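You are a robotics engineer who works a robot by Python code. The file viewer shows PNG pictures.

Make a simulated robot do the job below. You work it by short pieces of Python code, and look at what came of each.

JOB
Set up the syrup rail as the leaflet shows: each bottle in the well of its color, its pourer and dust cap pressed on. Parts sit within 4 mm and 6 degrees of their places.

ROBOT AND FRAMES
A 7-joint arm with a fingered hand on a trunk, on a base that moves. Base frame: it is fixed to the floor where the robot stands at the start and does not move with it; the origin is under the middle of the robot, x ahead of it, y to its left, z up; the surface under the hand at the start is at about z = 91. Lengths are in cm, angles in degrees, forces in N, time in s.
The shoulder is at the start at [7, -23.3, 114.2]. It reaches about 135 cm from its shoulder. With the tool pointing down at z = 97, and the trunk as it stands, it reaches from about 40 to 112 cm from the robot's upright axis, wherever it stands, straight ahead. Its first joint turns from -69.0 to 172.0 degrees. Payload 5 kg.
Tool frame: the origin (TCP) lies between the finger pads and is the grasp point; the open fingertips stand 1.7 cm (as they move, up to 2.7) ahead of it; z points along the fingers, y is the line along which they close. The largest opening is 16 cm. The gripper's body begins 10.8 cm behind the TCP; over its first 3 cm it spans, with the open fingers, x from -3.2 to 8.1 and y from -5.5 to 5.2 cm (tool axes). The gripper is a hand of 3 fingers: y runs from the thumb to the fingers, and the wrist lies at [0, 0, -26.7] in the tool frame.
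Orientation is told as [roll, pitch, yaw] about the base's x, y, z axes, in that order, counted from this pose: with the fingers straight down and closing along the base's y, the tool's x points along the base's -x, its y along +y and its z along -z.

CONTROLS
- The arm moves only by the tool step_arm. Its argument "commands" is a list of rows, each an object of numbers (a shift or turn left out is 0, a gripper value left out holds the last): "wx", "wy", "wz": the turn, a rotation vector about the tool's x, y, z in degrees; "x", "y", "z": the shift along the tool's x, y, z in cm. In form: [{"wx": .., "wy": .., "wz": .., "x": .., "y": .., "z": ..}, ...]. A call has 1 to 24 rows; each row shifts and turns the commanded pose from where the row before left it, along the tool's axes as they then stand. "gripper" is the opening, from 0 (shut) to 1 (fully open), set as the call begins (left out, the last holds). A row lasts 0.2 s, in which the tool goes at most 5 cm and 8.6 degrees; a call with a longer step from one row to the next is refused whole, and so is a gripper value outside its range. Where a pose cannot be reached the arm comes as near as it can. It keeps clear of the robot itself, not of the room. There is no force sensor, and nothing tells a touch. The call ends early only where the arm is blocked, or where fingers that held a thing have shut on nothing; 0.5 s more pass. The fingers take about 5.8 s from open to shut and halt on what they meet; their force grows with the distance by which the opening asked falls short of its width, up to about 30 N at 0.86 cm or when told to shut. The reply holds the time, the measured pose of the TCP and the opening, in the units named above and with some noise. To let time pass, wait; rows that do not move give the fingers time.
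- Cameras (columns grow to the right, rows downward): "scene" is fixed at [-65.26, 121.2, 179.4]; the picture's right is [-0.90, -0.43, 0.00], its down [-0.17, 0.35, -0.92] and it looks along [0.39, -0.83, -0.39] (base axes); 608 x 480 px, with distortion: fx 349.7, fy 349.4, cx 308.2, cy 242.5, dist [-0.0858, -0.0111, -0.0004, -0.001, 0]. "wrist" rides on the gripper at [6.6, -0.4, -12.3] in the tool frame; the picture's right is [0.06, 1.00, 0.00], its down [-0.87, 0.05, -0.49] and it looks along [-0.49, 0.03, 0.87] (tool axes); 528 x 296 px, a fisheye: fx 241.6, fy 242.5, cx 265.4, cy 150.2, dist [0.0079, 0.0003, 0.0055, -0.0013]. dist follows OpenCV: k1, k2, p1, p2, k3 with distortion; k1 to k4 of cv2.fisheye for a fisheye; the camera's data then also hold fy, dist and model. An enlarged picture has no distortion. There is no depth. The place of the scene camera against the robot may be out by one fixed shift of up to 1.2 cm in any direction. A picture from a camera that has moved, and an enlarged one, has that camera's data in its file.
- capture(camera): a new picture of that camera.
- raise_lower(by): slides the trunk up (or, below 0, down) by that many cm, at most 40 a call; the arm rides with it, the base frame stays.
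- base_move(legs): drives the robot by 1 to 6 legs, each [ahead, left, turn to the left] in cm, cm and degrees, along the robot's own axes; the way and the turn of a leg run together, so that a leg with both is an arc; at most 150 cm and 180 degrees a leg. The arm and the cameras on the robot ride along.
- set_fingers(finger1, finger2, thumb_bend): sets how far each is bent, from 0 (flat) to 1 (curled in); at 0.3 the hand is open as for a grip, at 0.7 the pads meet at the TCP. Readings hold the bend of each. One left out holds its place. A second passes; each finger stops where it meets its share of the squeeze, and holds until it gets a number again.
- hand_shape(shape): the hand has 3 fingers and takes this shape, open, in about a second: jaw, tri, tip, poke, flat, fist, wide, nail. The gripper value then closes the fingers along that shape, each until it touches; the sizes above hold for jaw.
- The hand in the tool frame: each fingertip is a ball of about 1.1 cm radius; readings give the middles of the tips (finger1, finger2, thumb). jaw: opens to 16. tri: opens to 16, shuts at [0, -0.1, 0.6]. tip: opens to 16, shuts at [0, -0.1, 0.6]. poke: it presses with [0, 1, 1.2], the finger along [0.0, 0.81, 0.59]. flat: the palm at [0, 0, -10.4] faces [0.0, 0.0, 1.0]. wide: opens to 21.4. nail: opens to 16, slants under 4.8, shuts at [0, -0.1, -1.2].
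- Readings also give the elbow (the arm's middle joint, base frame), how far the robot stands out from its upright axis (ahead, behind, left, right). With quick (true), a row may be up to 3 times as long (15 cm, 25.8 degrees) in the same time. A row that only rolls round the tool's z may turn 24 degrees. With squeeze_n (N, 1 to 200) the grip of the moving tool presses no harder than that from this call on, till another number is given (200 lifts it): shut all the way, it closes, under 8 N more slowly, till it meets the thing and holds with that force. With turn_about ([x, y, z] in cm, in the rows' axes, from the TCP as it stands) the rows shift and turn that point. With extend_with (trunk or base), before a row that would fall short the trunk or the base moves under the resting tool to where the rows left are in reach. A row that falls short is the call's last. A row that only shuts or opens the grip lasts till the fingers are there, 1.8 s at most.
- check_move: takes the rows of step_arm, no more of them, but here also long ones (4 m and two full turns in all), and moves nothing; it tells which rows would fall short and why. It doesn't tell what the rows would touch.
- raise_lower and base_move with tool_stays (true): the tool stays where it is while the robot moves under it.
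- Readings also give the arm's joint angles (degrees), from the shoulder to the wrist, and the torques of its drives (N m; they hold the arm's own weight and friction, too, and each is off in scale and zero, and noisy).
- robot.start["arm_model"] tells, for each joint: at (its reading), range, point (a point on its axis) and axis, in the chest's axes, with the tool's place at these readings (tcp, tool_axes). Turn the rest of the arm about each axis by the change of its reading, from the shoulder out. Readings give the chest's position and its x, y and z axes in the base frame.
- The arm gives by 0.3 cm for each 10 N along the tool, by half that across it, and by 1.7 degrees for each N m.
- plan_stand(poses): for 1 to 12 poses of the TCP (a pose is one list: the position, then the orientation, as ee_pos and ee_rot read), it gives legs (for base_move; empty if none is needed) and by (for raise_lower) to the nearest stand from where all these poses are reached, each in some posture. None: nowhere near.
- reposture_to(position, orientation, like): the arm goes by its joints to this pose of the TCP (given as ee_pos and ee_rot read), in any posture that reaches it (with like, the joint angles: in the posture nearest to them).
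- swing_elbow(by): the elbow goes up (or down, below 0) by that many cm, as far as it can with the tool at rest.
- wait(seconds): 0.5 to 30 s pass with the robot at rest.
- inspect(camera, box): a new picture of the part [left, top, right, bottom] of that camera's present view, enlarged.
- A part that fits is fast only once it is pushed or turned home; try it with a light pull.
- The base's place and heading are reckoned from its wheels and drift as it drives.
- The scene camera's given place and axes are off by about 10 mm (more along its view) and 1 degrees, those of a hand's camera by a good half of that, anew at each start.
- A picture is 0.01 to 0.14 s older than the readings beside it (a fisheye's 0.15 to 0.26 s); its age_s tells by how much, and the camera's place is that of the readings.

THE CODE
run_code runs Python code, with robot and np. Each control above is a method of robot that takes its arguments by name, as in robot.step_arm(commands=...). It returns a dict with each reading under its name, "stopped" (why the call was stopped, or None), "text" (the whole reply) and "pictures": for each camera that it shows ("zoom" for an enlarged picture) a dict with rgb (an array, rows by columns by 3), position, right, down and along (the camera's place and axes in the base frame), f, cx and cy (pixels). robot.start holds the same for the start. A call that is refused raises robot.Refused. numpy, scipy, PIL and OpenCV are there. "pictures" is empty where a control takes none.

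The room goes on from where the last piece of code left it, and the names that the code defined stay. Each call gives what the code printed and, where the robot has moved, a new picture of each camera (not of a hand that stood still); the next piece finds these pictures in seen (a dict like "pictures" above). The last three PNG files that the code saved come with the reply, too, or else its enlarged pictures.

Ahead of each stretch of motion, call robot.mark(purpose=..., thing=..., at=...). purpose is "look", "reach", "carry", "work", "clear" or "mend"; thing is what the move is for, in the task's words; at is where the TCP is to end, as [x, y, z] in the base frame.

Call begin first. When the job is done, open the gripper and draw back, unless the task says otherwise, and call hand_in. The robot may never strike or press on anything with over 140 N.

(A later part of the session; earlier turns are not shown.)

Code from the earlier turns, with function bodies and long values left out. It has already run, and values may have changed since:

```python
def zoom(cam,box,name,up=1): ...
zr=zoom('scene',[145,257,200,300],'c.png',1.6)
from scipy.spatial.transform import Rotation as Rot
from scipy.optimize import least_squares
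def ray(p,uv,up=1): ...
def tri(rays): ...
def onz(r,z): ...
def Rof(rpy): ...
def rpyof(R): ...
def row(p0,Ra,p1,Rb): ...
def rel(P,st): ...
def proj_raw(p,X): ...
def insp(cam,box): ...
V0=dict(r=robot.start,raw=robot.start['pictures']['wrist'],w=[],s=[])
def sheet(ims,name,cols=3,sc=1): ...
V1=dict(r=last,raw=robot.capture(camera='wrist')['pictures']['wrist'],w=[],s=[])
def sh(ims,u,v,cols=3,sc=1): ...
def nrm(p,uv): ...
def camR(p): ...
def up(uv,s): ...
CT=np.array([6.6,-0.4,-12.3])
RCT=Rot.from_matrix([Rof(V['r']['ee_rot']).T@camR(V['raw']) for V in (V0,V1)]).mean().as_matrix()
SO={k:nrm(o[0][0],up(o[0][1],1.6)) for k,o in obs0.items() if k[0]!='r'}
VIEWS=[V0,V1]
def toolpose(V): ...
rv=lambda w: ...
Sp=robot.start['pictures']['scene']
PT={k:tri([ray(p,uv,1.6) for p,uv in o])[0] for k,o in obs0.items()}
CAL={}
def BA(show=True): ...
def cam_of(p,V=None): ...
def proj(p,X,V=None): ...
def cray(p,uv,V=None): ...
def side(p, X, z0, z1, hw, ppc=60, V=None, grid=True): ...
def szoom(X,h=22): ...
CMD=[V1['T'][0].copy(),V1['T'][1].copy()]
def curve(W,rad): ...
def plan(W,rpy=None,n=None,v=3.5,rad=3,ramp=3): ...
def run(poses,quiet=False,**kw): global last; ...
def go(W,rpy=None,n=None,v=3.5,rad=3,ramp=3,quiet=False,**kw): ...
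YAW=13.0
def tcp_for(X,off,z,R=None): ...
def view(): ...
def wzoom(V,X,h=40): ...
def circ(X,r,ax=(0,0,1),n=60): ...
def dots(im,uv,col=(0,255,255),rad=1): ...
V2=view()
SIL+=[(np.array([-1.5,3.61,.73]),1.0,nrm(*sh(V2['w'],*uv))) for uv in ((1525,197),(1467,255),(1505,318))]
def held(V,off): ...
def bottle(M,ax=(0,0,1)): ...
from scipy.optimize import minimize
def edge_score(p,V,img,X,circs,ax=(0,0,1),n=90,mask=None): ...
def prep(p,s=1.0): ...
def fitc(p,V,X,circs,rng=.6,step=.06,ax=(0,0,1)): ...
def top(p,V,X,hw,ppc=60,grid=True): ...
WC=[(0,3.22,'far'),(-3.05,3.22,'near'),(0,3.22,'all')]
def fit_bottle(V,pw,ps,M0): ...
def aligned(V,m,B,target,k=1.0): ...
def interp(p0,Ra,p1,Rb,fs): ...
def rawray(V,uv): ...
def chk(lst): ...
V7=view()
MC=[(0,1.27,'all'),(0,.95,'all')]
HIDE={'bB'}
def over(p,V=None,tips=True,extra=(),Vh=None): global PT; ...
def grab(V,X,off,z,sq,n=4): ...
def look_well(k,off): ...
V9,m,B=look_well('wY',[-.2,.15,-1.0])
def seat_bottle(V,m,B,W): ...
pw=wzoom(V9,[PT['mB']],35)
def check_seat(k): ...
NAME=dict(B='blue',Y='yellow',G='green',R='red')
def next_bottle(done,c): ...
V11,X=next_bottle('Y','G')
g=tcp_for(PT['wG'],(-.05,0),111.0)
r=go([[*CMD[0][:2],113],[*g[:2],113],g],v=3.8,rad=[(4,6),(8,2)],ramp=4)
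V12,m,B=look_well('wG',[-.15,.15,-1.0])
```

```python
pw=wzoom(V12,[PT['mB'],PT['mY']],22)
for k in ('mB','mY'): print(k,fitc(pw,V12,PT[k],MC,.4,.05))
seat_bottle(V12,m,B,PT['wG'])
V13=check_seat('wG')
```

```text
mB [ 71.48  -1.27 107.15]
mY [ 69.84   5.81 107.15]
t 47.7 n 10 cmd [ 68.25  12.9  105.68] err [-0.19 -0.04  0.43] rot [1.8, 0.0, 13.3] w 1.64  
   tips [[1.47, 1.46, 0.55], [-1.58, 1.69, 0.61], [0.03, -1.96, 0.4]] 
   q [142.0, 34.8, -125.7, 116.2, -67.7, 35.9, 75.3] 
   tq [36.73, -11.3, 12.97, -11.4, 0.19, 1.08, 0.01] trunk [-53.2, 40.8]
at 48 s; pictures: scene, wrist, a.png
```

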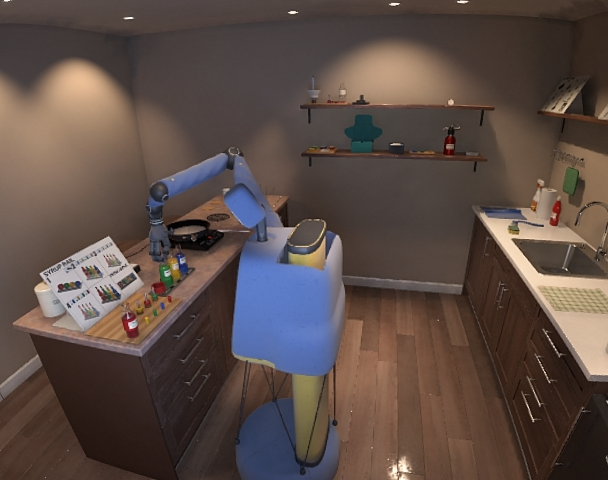

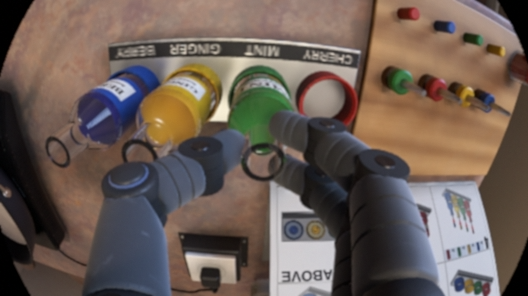

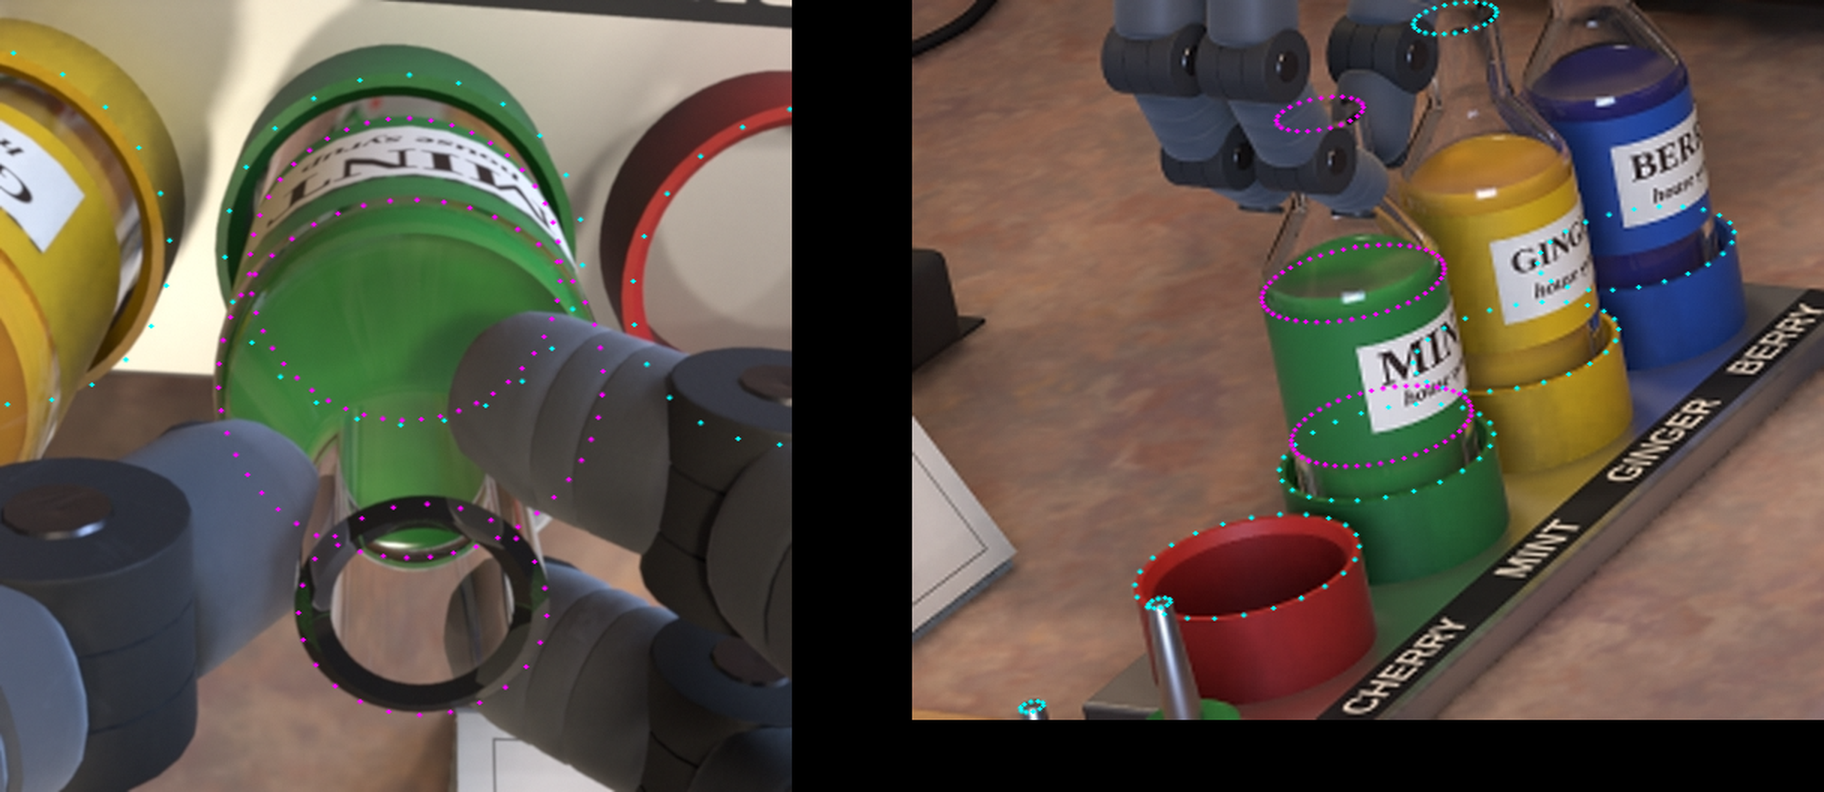

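```python
V14,X=next_bottle('G','R')
```

```text
t 49.0 n 1 cmd [ 68.25  12.9  105.68] err [-0.19  0.02  0.23] rot [1.8, 0.1, 13.3] w 4.09  
t 52.9 n 14 cmd [ 47.83  51.75 109.75] err [-0.15  0.07  0.15] rot [-0.1, 0.0, 13.0] w 4.07  
   tips [[1.51, 3.0, 0.58], [-1.52, 3.05, 0.69], [-0.03, -3.17, 0.45]] 
   q [138.0, -0.9, -103.6, 103.1, -63.1, 43.1, 108.6] 
   tq [40.01, 15.11, 13.45, -15.76, 0.08, 0.54, 0.21] trunk [-53.2, 40.8]
[ 0.09 -0.21  0.  ] [-0.05 -0.07  0.04]
at 53 s; pictures: scene, wrist, a.png
```

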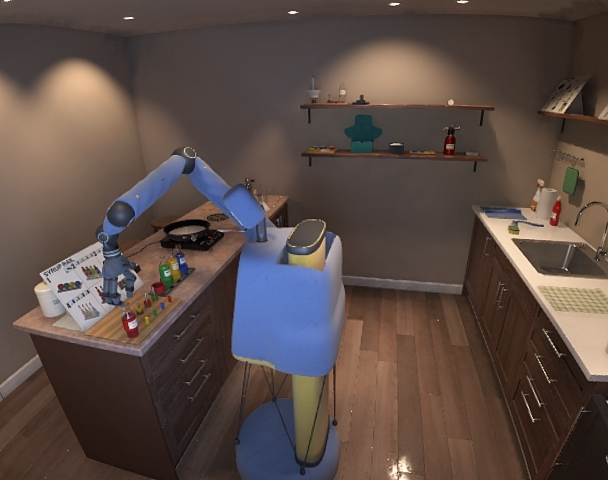

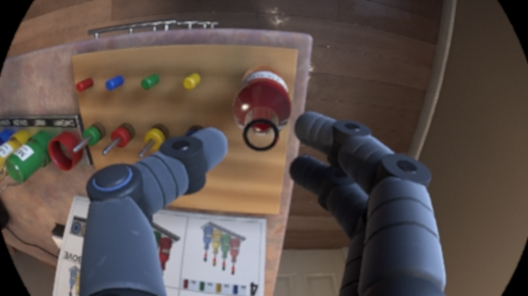

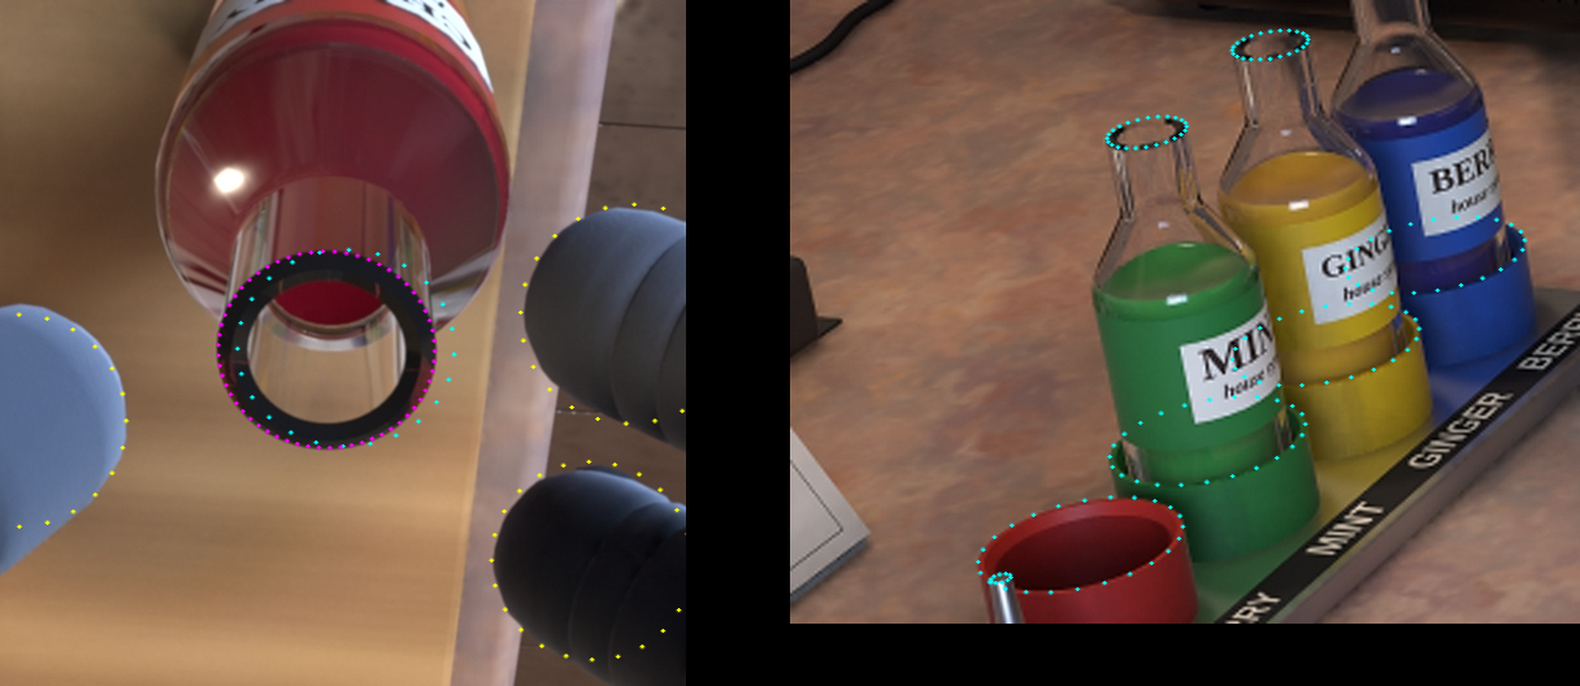

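```python
r=grab(V14,X,(0.05,.15),106.15,25)
assert 1.2<r['grip_width']<2.1 and abs(r['fingertips'][0][1]-r['fingertips'][1][1])<1.0
HIDE.add('bR')
g=tcp_for(PT['wR'],(0,0),111.0)
robot.mark(purpose='carry',thing='red bottle',at=[*g[:2],106.0])
r=go([[*CMD[0][:2],115.8],[*g[:2],115.8],g],[1.6,-.3,YAW],v=3.8,rad=[(5,5),(5,4)],ramp=4)
V15,m,B=look_well('wR',[-.1,.15,-1.0])
```

```text
t 54.1 n 4 cmd [ 47.96  51.61 106.15] err [-0.23 -0.02 -0.03] rot [-0.1, 0.0, 13.0] w 4.07  
t 56.0 n 1 cmd [ 47.96  51.61 106.15] err [-0.22 -0.02 -0.06] rot [0.0, 0.0, 12.9] w 1.4  
   tips [[1.54, 1.4, 0.57], [-1.46, 1.84, 0.73], [-0.01, -1.86, 0.43]] 
   q [135.2, -1.0, -103.9, 105.2, -62.3, 39.4, 110.3] 
   tq [42.11, 14.78, 13.69, -13.7, 0.07, 0.62, -0.06] trunk [-53.2, 40.8]
t 60.5 n 17 cmd [ 66.46  20.29 111.  ] err [-0.28 -0.11  0.27] rot [1.5, -0.3, 13.0] w 1.39  
   tips [[1.54, 1.4, 0.57], [-1.46, 1.84, 0.73], [-0.02, -1.75, 0.41]] 
   q [143.7, 27.9, -121.8, 112.7, -67.3, 41.0, 80.1] 
   tq [42.62, -6.54, 14.74, -15.88, 0.08, 0.68, 0.08] trunk [-53.2, 40.8]
well seen off by [ 0.04 -0.08  0.  ]
mouth [ 66.46  20.57 112.24] tool [-0.25  0.32 -1.13] foot [66.19 20.33 97.24] lean [-0.27 -0.24]
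to go [ 0.27 -0.04 -2.04]
at 61 s; pictures: scene, wrist, a.png
```

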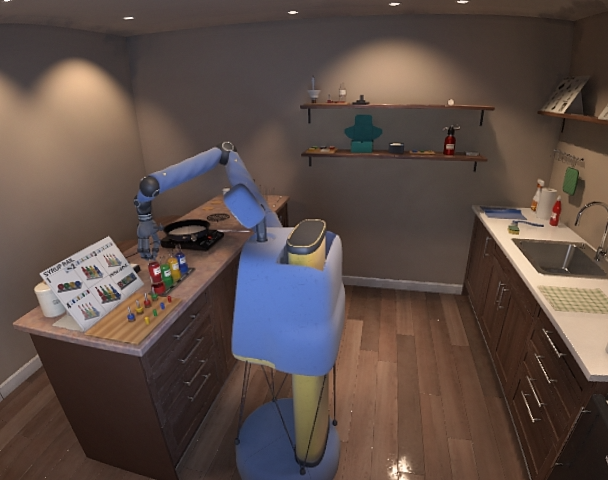

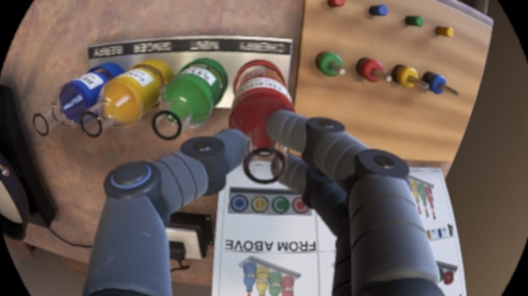

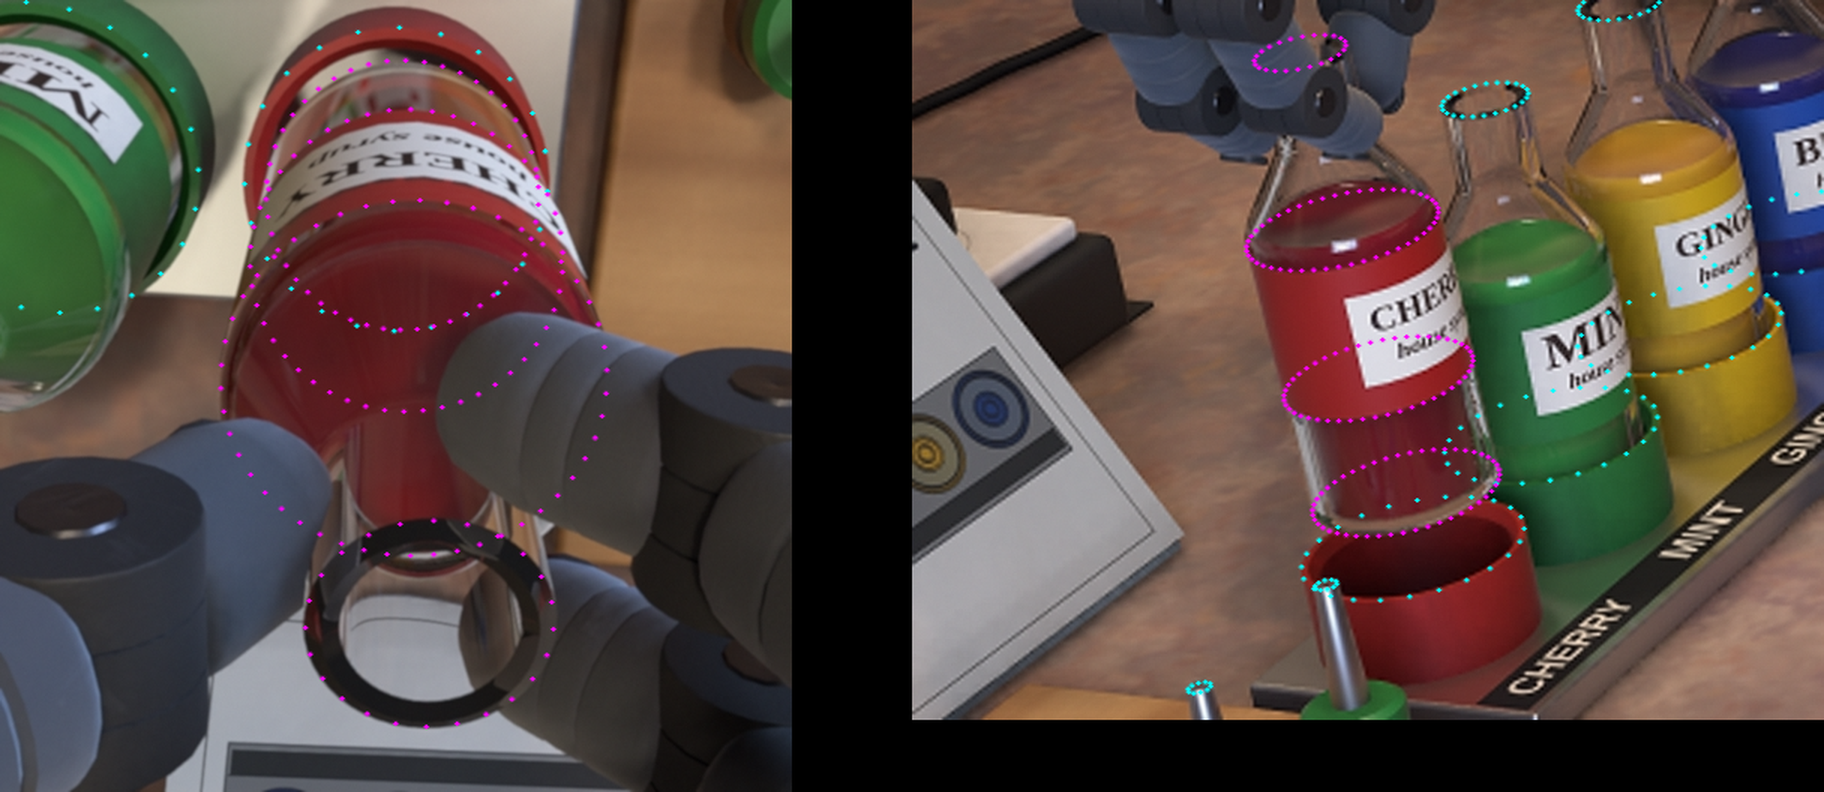

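```python
pw=wzoom(V15,[PT['mG'],PT['mY']],22)
for k in ('mY','mG'): print(k,fitc(pw,V15,PT[k],MC,.4,.05))
seat_bottle(V15,m,B,PT['wR'])
V16=check_seat('wR')
zr2=insp('scene',[145,257,200,300]);sheet([((zr2['rgb'].astype(int)-zr['rgb'])//2+128).astype(np.uint8)],'b.png',sc=1.5)
```

```text
mY [ 69.85   5.75 107.15]
mG [ 68.13  13.15 107.15]
t 62.9 n 10 cmd [ 66.48  20.02 105.81] err [-0.26 -0.    0.32] rot [2.1, -1.4, 12.8] w 1.4  
   tips [[1.49, 1.36, 0.48], [-1.46, 1.84, 0.73], [-0.02, -1.75, 0.41]] 
   q [140.3, 29.4, -122.0, 116.4, -64.4, 34.9, 83.4] 
   tq [41.19, -7.71, 15.42, -12.25, 0.38, 0.99, 0.1] trunk [-53.2, 40.8]
at 63 s; pictures: scene, wrist, a.png, b.png
```

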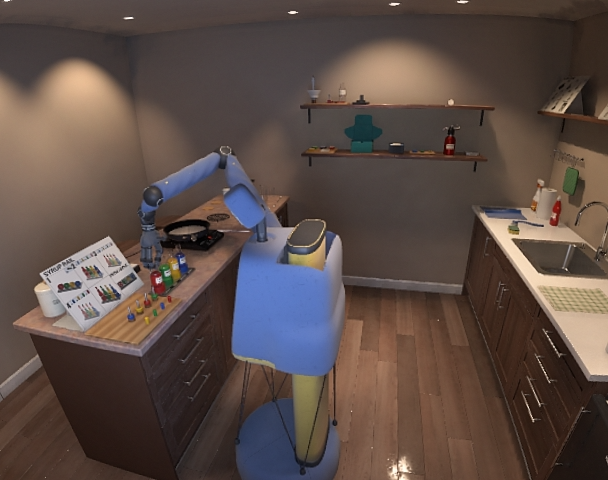

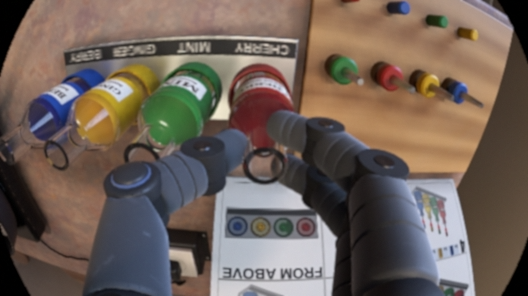

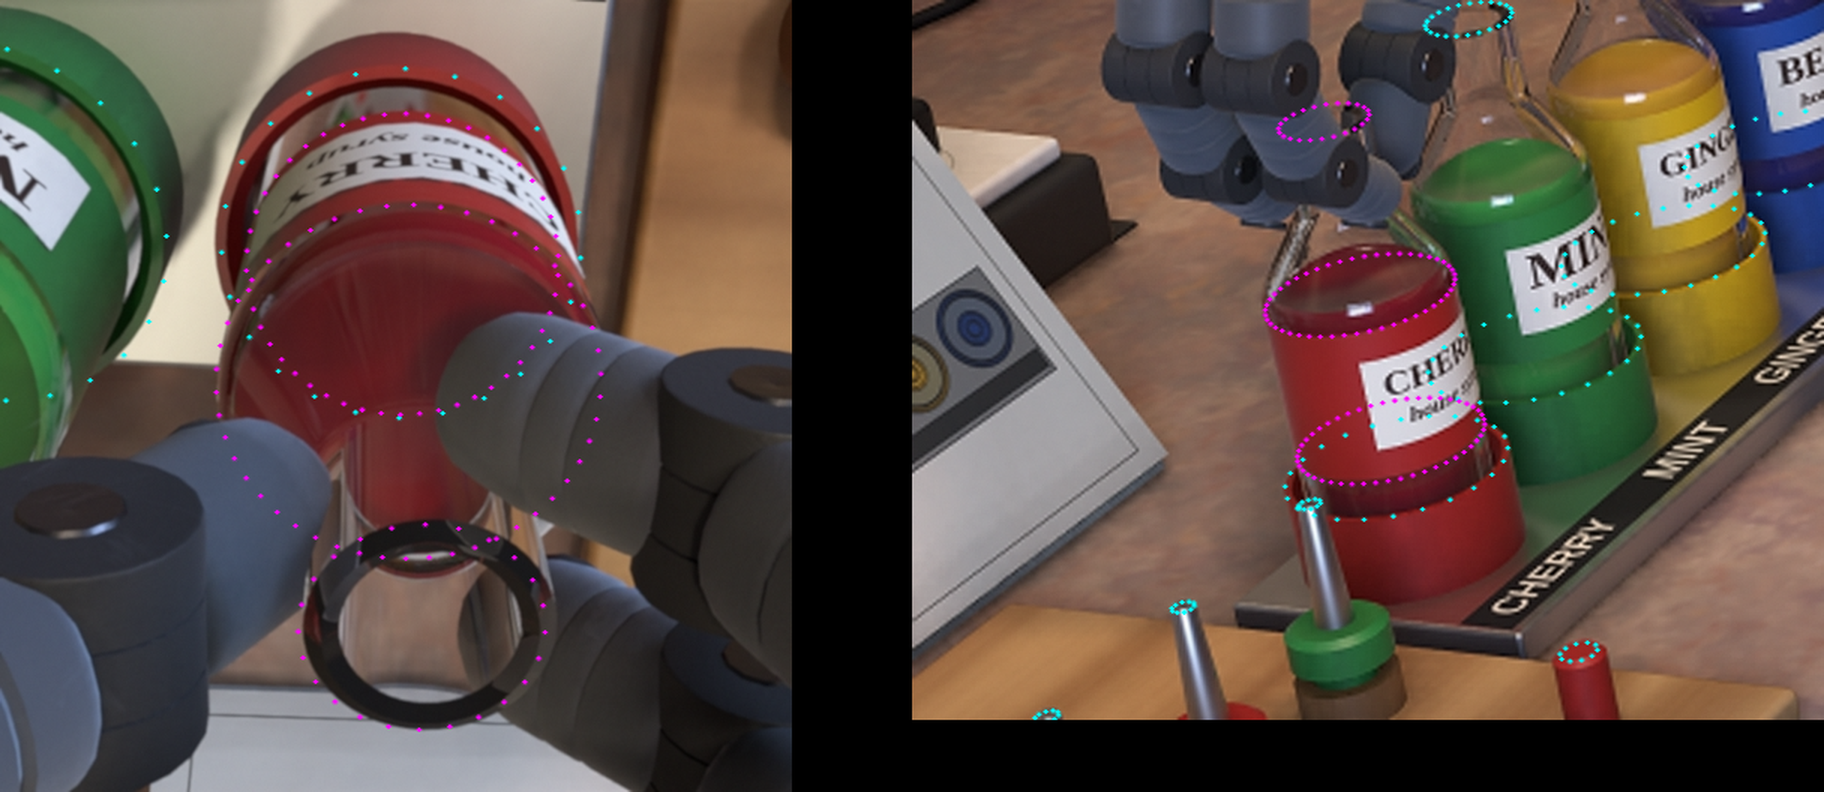

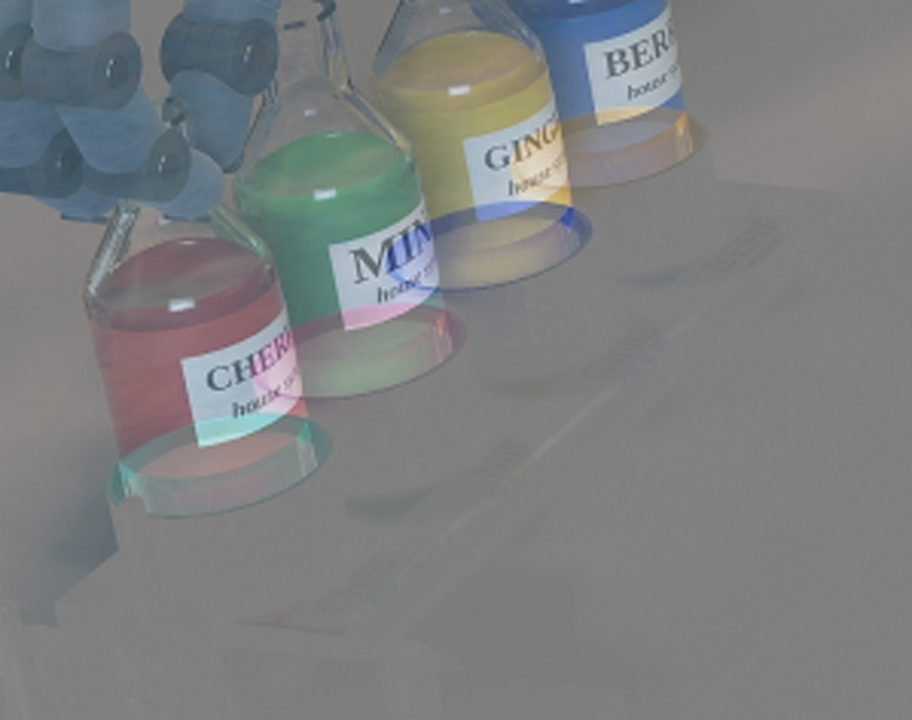

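```python
robot.mark(purpose='clear',thing='red bottle',at=(CMD[0]+[0,0,4]).tolist())
run([(CMD[0],CMD[1])],gripper=0.27,quiet=True)
PT['mR']=np.r_[PT['wR'][:2],107.15]
Y2=-37.0;R2=Rof([0,0,Y2])
g=tcp_for(PT['pB'],(0.05,.15),95.0,R2)
robot.mark(purpose='reach',thing='blue pourer',at=g.tolist())
def plan2(W,Rb,f0=.12,f1=.85,**kw):
    P=plan(W,None,**kw);pts=np.array([CMD[0]]+[p for p,_ in P]);s=np.cumsum(np.linalg.norm(np.diff(pts,axis=0),axis=1));s/=s[-1]
    k0=np.searchsorted(s,f0);k1=min(len(P)-1,np.searchsorted(s,f1))
    w=Rot.from_matrix(Rb@CMD[1].T).as_rotvec(degrees=True)
    out=[(p,rv(w*np.clip((i-k0+1)/(k1-k0+1),0,1))@CMD[1]) for i,(p,_) in enumerate(P)]
    assert np.linalg.norm(w)/(k1-k0+1)<8.4,(k0,k1)
    return out
P=plan2([[*CMD[0][:2],112],[*g[:2],107],[*g[:2],98.5]],R2,n=15,rad=[(3,6),(5,4)])
print(np.array([np.r_[p,rpyof(R)[2]] for p,R in P]))
run(P)
V17=view();V17['w']=[wzoom(V17,[PT['pB'],PT['pB']-[0,0,5]],32),wzoom(V17,[PT['pY'],PT['pG'],PT['cY']],20)];V17['s']=[szoom(PT['pB']-[0,0,2],14),szoom(PT['mR']-[0,0,7],20)]
sheet([over(p,V17) for p in V17['w']]+[over(p,None,Vh=V17) for p in V17['s']],'a.png',2,1.3)
```

```text
t 64.0 n 1 cmd [ 66.48  20.02 105.81] err [-0.28 -0.06  0.24] rot [2.1, -1.4, 12.9] w 4.31  
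[[ 66.48  20.02 106.53  12.99]
 [ 66.48  20.02 108.28  12.99]
 [ 66.15  20.88 110.72   7.99]
 [ 65.06  23.7  111.15   2.99]
 [ 63.97  26.54 110.67  -2.  ]
 [ 62.87  29.37 110.1   -7.  ]
 [ 61.78  32.21 109.52 -12.  ]
 [ 60.69  35.04 108.95 -17.  ]
 [ 59.6   37.87 108.37 -22.  ]
 [ 58.51  40.7  107.77 -27.  ]
 [ 57.52  43.27 106.43 -32.  ]
 [ 57.02  44.57 103.75 -37.  ]
 [ 57.01  44.61 100.97 -37.  ]
 [ 57.01  44.61  99.22 -37.  ]
 [ 57.01  44.61  98.5  -37.  ]]
t 67.5 n 15 cmd [57.01 44.61 98.5 ] err [-0.19  0.02  0.05] rot [0.0, -0.1, -37.0] w 4.28  
   tips [[1.51, 3.21, 0.66], [-1.53, 3.26, 0.75], [0.05, -3.32, 0.43]] 
   q [127.0, 6.4, -108.5, 107.5, -65.2, 30.6, 151.8] 
   tq [47.99, 7.15, 15.44, -12.42, 0.16, 0.72, -0.03] trunk [-53.2, 40.8]
at 67 s; pictures: scene, wrist, a.png
```

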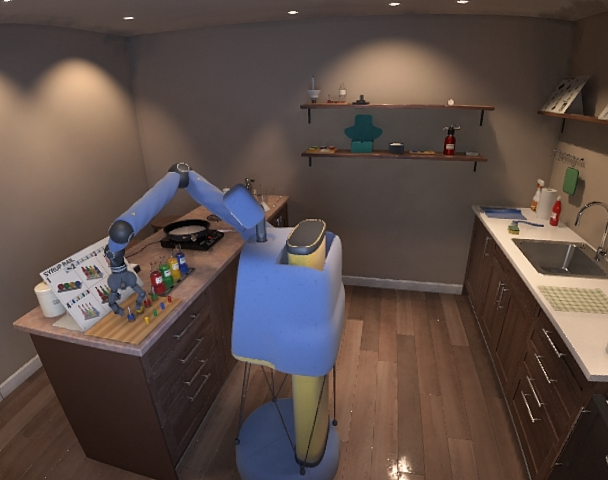

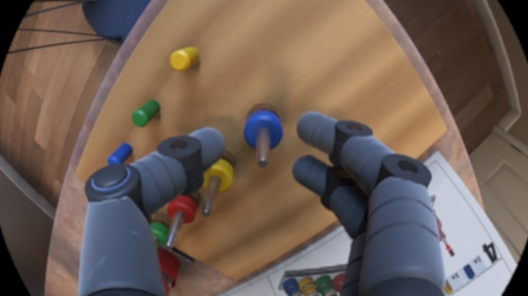

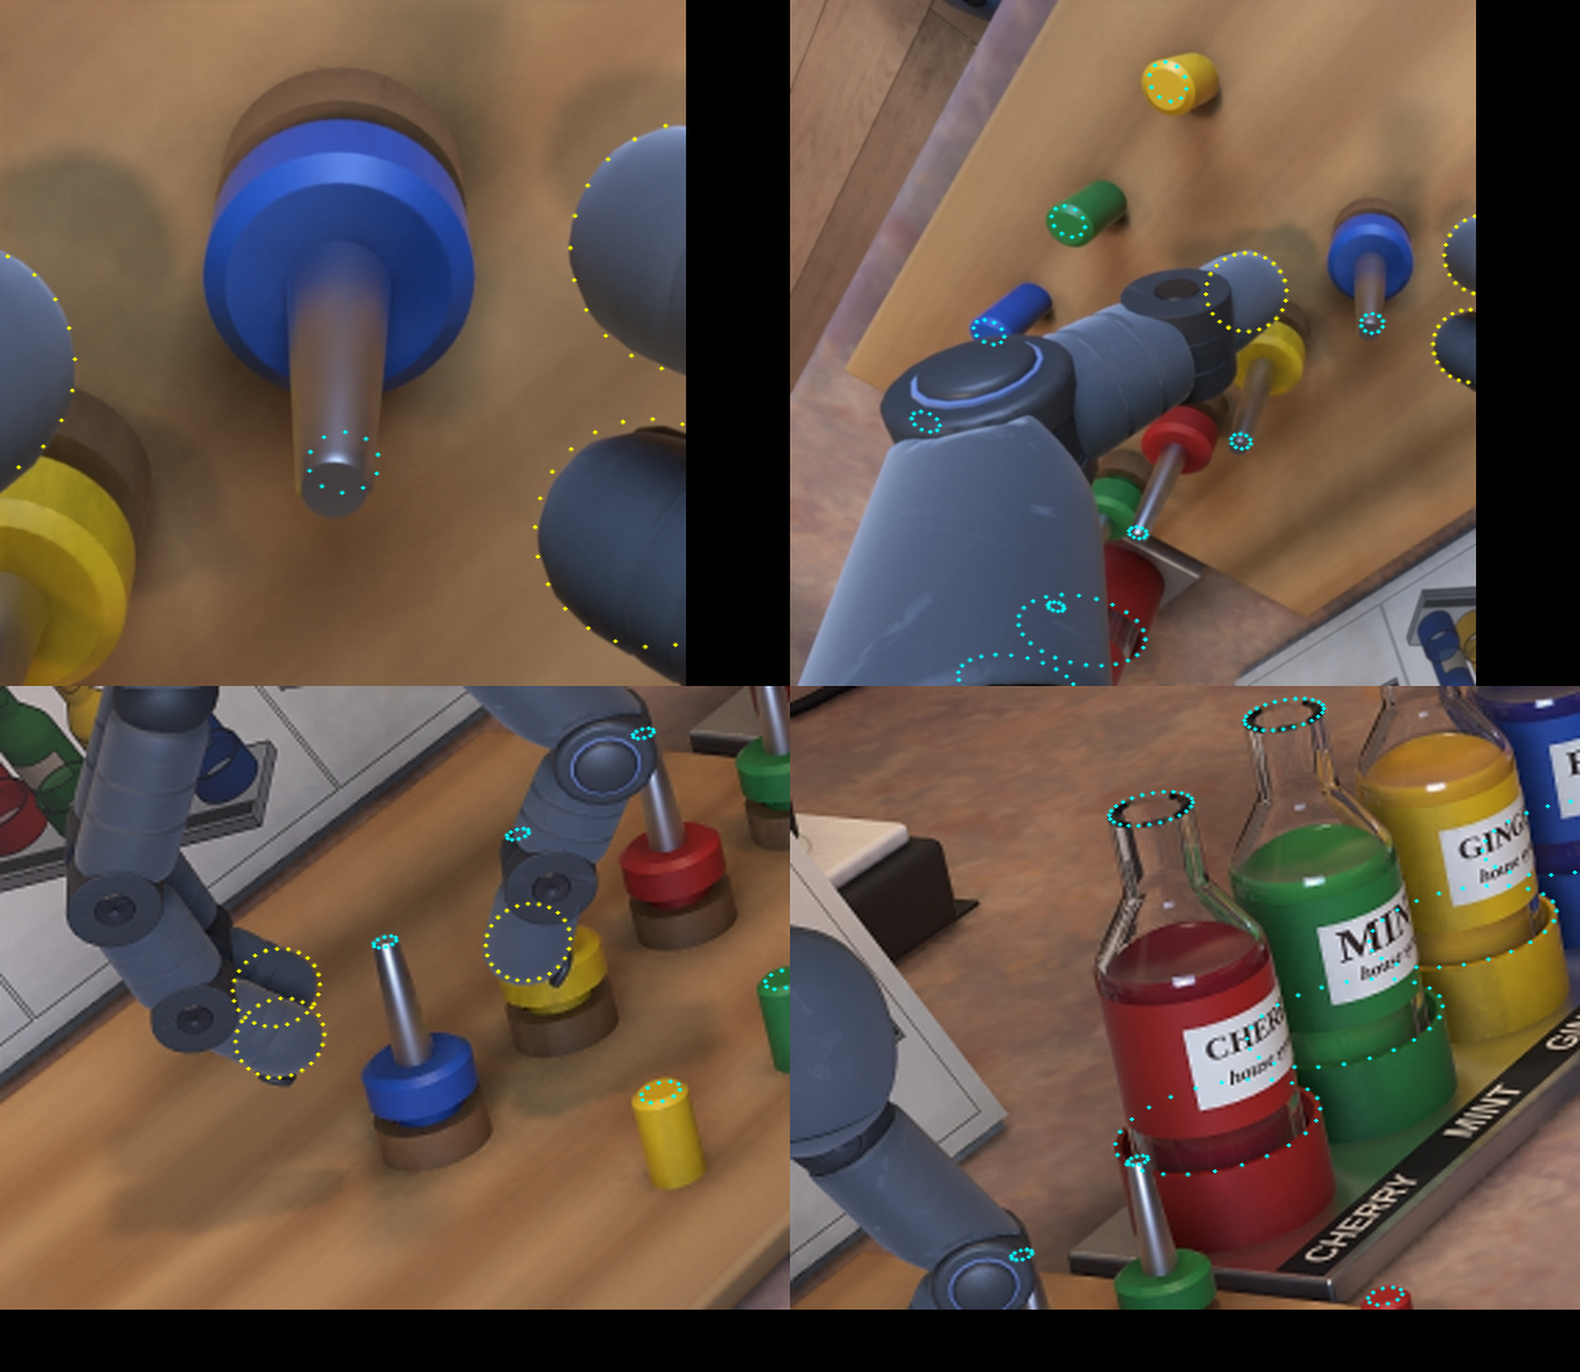

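```python
PC=[(0,.28,'all'),(-4,1.2,'all'),(-4.2,1.43,'all'),(-5.2,1.43,'near')]
CC=[(0,.53,'all'),(-.2,.73,'all'),(-2.85,.73,'near')]
def model(X,circs,ax=(0,0,1),n=24):
    ax=np.array(ax,float)/np.linalg.norm(ax);return [circ(np.array(X)+ax*dz,r_,ax,n if r_>.4 else 12) for dz,r_,_ in circs]
def addobs(V,i,keys,rng=.35):
    p=V['w'][i];ex=[]
    for k in keys:
        C=dict(p=PC,c=CC,b=MC,w=WC,m=MC)[k[0]];X=fitc(p,V,PT[k],C,rng,.05)
        if k[0]=='p': X=fitc(p,V,X,C[:1],.1,.025)
        V['o'][k]=nrm(p,proj(p,X,V)[0]);ex+=model(X,C);print(k,X-PT[k],end=' ')
    print();im=p['rgb'].copy()
    for E in ex: dots(im,proj(p,E,V),(255,0,255),.8)
    return im
ims=[addobs(V17,0,['pB']),addobs(V17,1,['pY','pR','cY','cG']),addobs(V7,1,['pB','pY','pR','pG','cY','cG','cB','cR'])]
addobs(V7,0,['bY']);addobs(V11,0,['bG']);addobs(V14,0,['bR'])
sheet(ims,'a.png',3,1.2)
```

```text
pB [ 0.18 -0.22  0.  ] 
pY [ 0.18 -0.28  0.  ] pR [ 0.25 -0.32  0.  ] cY [ 0.12 -0.17  0.  ] cG [ 0.13 -0.21  0.  ] 
pB [ 0.1  -0.22  0.  ] pY [ 0.1 -0.2  0. ] pR [ 0.08 -0.15  0.  ] pG [ 0.   -0.29  0.  ] cY [ 0.1  -0.18  0.  ] cG [ 0.11 -0.19  0.  ] cB [ 0.12 -0.16  0.  ] cR [ 0.11 -0.15  0.  ] 
bY [ 0.09 -0.23  0.  ] 
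bG [ 0.27 -0.14  0.  ] 
bR [ 0.09 -0.21  0.  ]
at 67 s; pictures: a.png
```

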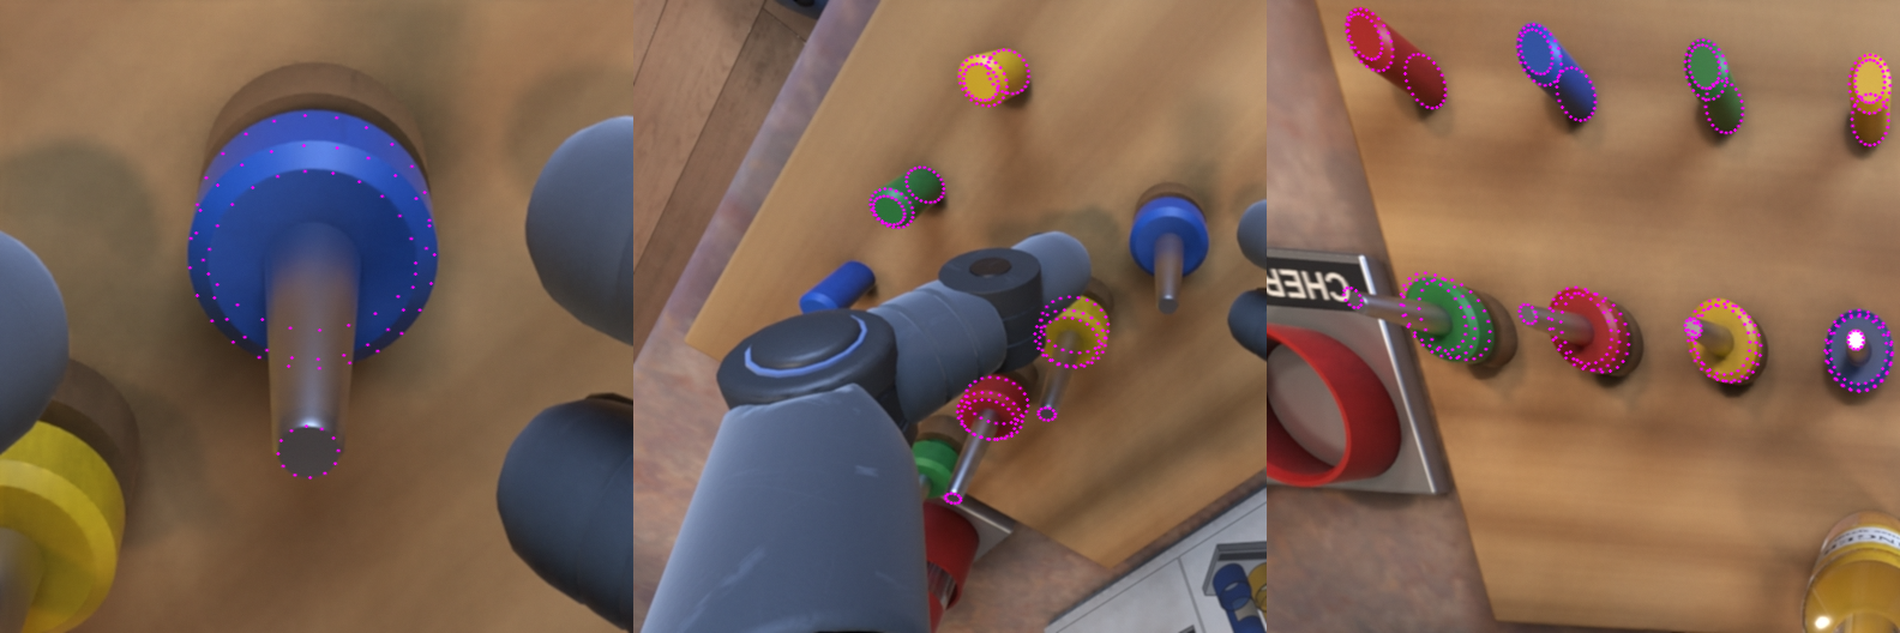

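```python
del V7['o']['pG']
import inspect as _i
def BA(show=True):
    names=sorted({k for V in VIEWS for k in V['o']});cls=sorted({k[0] for k in names})
    TP=[toolpose(V) for V in VIEWS];nv=len(VIEWS)
    x0=np.r_[np.zeros(15+6*nv),np.concatenate([PT[k][:2] for k in names]),[np.mean([PT[k][2] for k in names if k[0]==c]) for c in cls]]
    Rs0=camR(Sp)
    def unpack(x):
        o=15+6*nv;P={k:np.r_[x[o+2*i:o+2*i+2],x[o+2*len(names)+cls.index(k[0])]] for i,k in enumerate(names)}
        D=x[15:o].reshape(nv,6);Q=rv(D[:,3:]);T=[(p+D[i,:3],Q[i]@R) for i,(p,R) in enumerate(TP)]
        return CT+x[:3],rv(x[3:6])@RCT,Sp['position']+x[6:9],rv(x[9:12])@Rs0,T,P
    def ang(Rc,c,X,d):
        q=(np.array(X)-c)@Rc;return q/np.linalg.norm(q,axis=1)[:,None]-np.array(d)
    def res(x,lab=False):
        ct,Rct,sp,Rs,T,P=unpack(x);out=[x[:3]/.5,x[3:6]/.6,x[6:9]/1.5,x[9:12]/1.,x[12:15]];L=['prior']*5
        for i,V in enumerate(VIEWS):
            d=x[15+6*i:21+6*i];s=V.get('sig',.07);out+=[d[:3]/[s,s,.07],d[3:]/[.06,.06,s]];L+=[f'{i}pos',f'{i}rot']
            p,R=T[i];c=p+R@ct;Rc=R@Rct;ks=list(V['o'])
            if ks: out+=list(ang(Rc,c,[P[k] for k in ks],[V['o'][k] for k in ks])/.001);L+=[f'{i}{k}' for k in ks]
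            if V.get('st'): out+=list(ang(Rs,sp,[p+R@t for t,_ in V['st']],[d for _,d in V['st']])/.0005);L+=[f'{i}tip']*len(V['st'])
        ks=[k for k in SO if k in P];out+=list(ang(Rs,sp,[P[k] for k in ks],[SO[k] for k in ks])/.0002);L+=['s'+k for k in ks]
        E=np.linalg.norm(np.cross(np.array([a[0] for a in SIL])-ct,np.array([a[2] for a in SIL])@Rct.T),axis=1)-[a[1] for a in SIL]
        out+=[[e/.1] for e in E];L+=['sil']*len(E)
        if lab: return [(l,round(float(np.linalg.norm(o)),1)) for l,o in zip(L,out)]
        return np.concatenate(out)
    s=least_squares(res,x0,loss='soft_l1',f_scale=2)
    ct,Rct,sp,Rs,T,P=unpack(s.x);sd=np.sqrt(np.diag(np.linalg.inv(s.jac.T@s.jac)))
    CAL.update(ct=ct,Rct=Rct,sp=sp,Rs=Rs);PT.update(P)
    for V,t in zip(VIEWS,T): V['T']=t
    print('cal',s.x[:12]);print('sd ',sd[:12]);o=15+6*nv
    if show:
        for i,k in enumerate(names): print(k,P[k],end='\n' if i%4==3 else '  ')
    print([a for a in res(s.x,True) if a[1]>2],'cost',round(s.cost,1))
V17['st']=[(np.array([0,-3.32,.45]),nrm(V17['s'][0],up((528,942-686),1.3))),(np.array([1.5,3.22,.68]),nrm(V17['s'][0],up((281,1039-686),1.3)))]
for V,ks in ((V9,['wY']),(V12,['wG']),(V15,['wR'])): addobs(V,0,ks,.15)
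zs=szoom((PT['pY']+PT['cG'])/2,24)
for k in ('pB','pY','pR','pG','cY','cG','cB','cR'):
    X=fitc(zs,None,PT[k],PC if k[0]=='p' else CC,.3,.05);print(k,X-PT[k],end=' ');SO[k]=nrm(zs,proj(zs,X)[0])
print()
V0['sig']=.3;V1['sig']=.12;V2['sig']=.12
VIEWS+=[V7,V9,V11,V12,V14,V15,V17];BA()
sheet([over(zs),over(V17['w'][0],V17,extra=model(PT['pB'],PC))],'a.png',sc=1.5)
t,R=V17['T'];print(R.T@(PT['pB']-t),t-CMD[0])
```

```text
wY [ 0. -0.  0.] 
wG [-0. -0.  0.] 
wR [-0. -0.  0.] 
pB [ 0.1  -0.06  0.  ] pY [ 0.07 -0.05  0.  ] pR [ 0.09 -0.05  0.  ] pG [ 0.07 -0.03  0.  ] cY [ 0.15 -0.05  0.  ] cG [ 0.11 -0.04  0.  ] cB [ 0.11 -0.03  0.  ] cR [ 0.05 -0.02  0.  ] 
cal [ 0.57  0.29 -0.36  0.03  0.69 -0.02  0.46  1.74 -0.37  0.47 -0.91 -0.41]
sd  [0.05 0.04 0.05 0.06 0.12 0.08 0.33 0.23 0.26 0.08 0.11 0.09]
bB [ 56.12  53.61 107.2 ]  bG [ 64.42  55.49 107.2 ]  bR [ 47.87  51.75 107.2 ]  bY [ 66.18  47.7  107.2 ]
cB [51.94 31.57 95.06]  cG [50.66 37.23 95.06]  cR [53.23 25.93 95.06]  cY [49.37 42.86 95.06]
pB [57.16 44.63 99.17]  pG [60.99 27.69 99.17]  pR [59.7  33.36 99.17]  pY [58.44 39.   99.17]
wB [71.36 -1.37 95.24]  wG [68.1  13.02 95.24]  wR [66.48 20.22 95.24]  wY [69.72  5.83 95.24]
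[('0tip', 2.4), ('1pos', 2.3)] cost 38.4
[-0.3   0.17 -0.71] [-0.19  0.05 -0.04]
at 67 s; pictures: a.png
```

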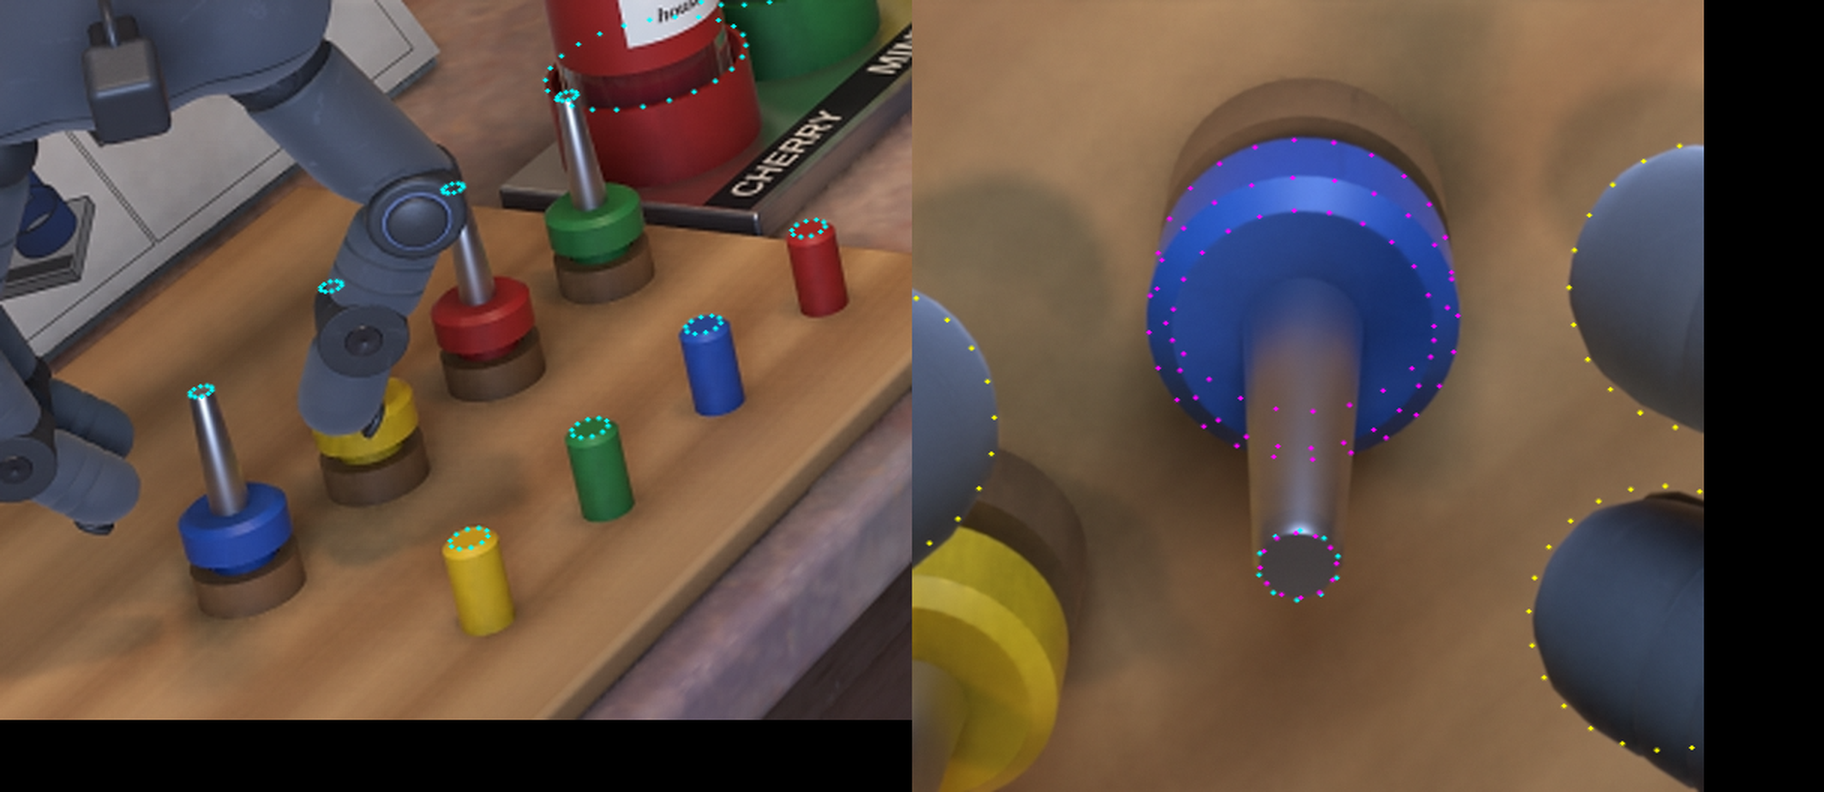

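```python
PC=[(0,.29,'all'),(-4,1.22,'all'),(-4.22,1.45,'all'),(-5.2,1.45,'near')]
r=grab(V17,PT['pB'],(0.05,.22),95.05,25)
def fit_part(V,pw,ps,X0,Cw,Cs,L,ax0=(0,0,1),wts=1.0,rng=.4):
    # X0: top point; free: top xyz and lean of the point L below
    ax0=np.array(ax0,float)/ax0[2]
    def un(x): T=X0+x[:3];return T,X0-ax0*L+[x[3],x[4],x[2]]
    def mk(s,n):
        iw=prep(pw,s);isn=prep(ps,s*.8)
        def f(x):
            T,B=un(x);return -(edge_score(pw,V,iw,T,Cw,T-B,n)+wts*edge_score(ps,None,isn,T,Cs,T-B,n))
        return f
    from scipy.optimize import differential_evolution as de
    s=de(mk(2.,40),[(-rng*1.5,rng*1.5)]*2+[(-rng,rng)]+[(-rng*1.2,rng*1.2)]*2,popsize=14,maxiter=45,tol=1e-4,seed=1,polish=False)
    s=minimize(mk(1.1,90),s.x,method='Nelder-Mead',options=dict(initial_simplex=np.r_[[s.x],s.x+np.eye(5)*.03],xatol=.002,fatol=.02))
    T,B=un(s.x);a=(T-B)/np.linalg.norm(T-B);B=T-a*L;t,R=V['T'] if 'T' in V else toolpose(V)
    print('top',T,'foot',B,'| tool top',R.T@(T-t),'foot',R.T@(B-t),'tilt',np.degrees(a[:2]))
    return T,B
def show(V,ps,ex,name='a.png',sc=1.5):
    ims=[]
    for p in ps:
        Vv=None if p['rgb'].shape[1]==608 else V;im=p['rgb'].copy()
        for E in ex: dots(im,proj(p,E,Vv),(255,0,255),.8)
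        ims.append(im)
    sheet(ims,name,sc=sc)
V18=view();V18['w']=[wzoom(V18,[PT['pB'],PT['pB']-[0,0,5]],32)];V18['s']=[szoom(PT['pB']-[0,0,3],14)]
T,B=fit_part(V18,V18['w'][0],V18['s'][0],PT['pB'],PC,PC,7)
show(V18,V18['w']+V18['s'],model(T,PC,T-B))
```

```text
t 68.8 n 4 cmd [57.26 44.37 95.05] err [-0.2   0.02  0.06] rot [0.0, 0.0, -37.0] w 4.28  
t 70.9 n 1 cmd [57.26 44.37 95.05] err [-0.19  0.05  0.04] rot [0.1, 0.0, -37.0] w 1.72  
   tips [[1.54, 1.95, 0.7], [-1.52, 1.93, 0.65], [0.0, -2.11, 0.54]] 
   q [125.0, 6.2, -110.0, 108.5, -63.7, 27.8, 152.5] 
   tq [47.33, 9.14, 15.27, -11.43, -0.41, 0.73, 0.07] trunk [-53.2, 40.8]
top [56.73 44.8  99.25] foot [57.27 44.5  92.28] | tool top [ 0.51  0.15 -4.13] foot [-0.1   0.21  2.84] tilt [-4.41  2.42]
at 71 s; pictures: scene, wrist, a.png
```

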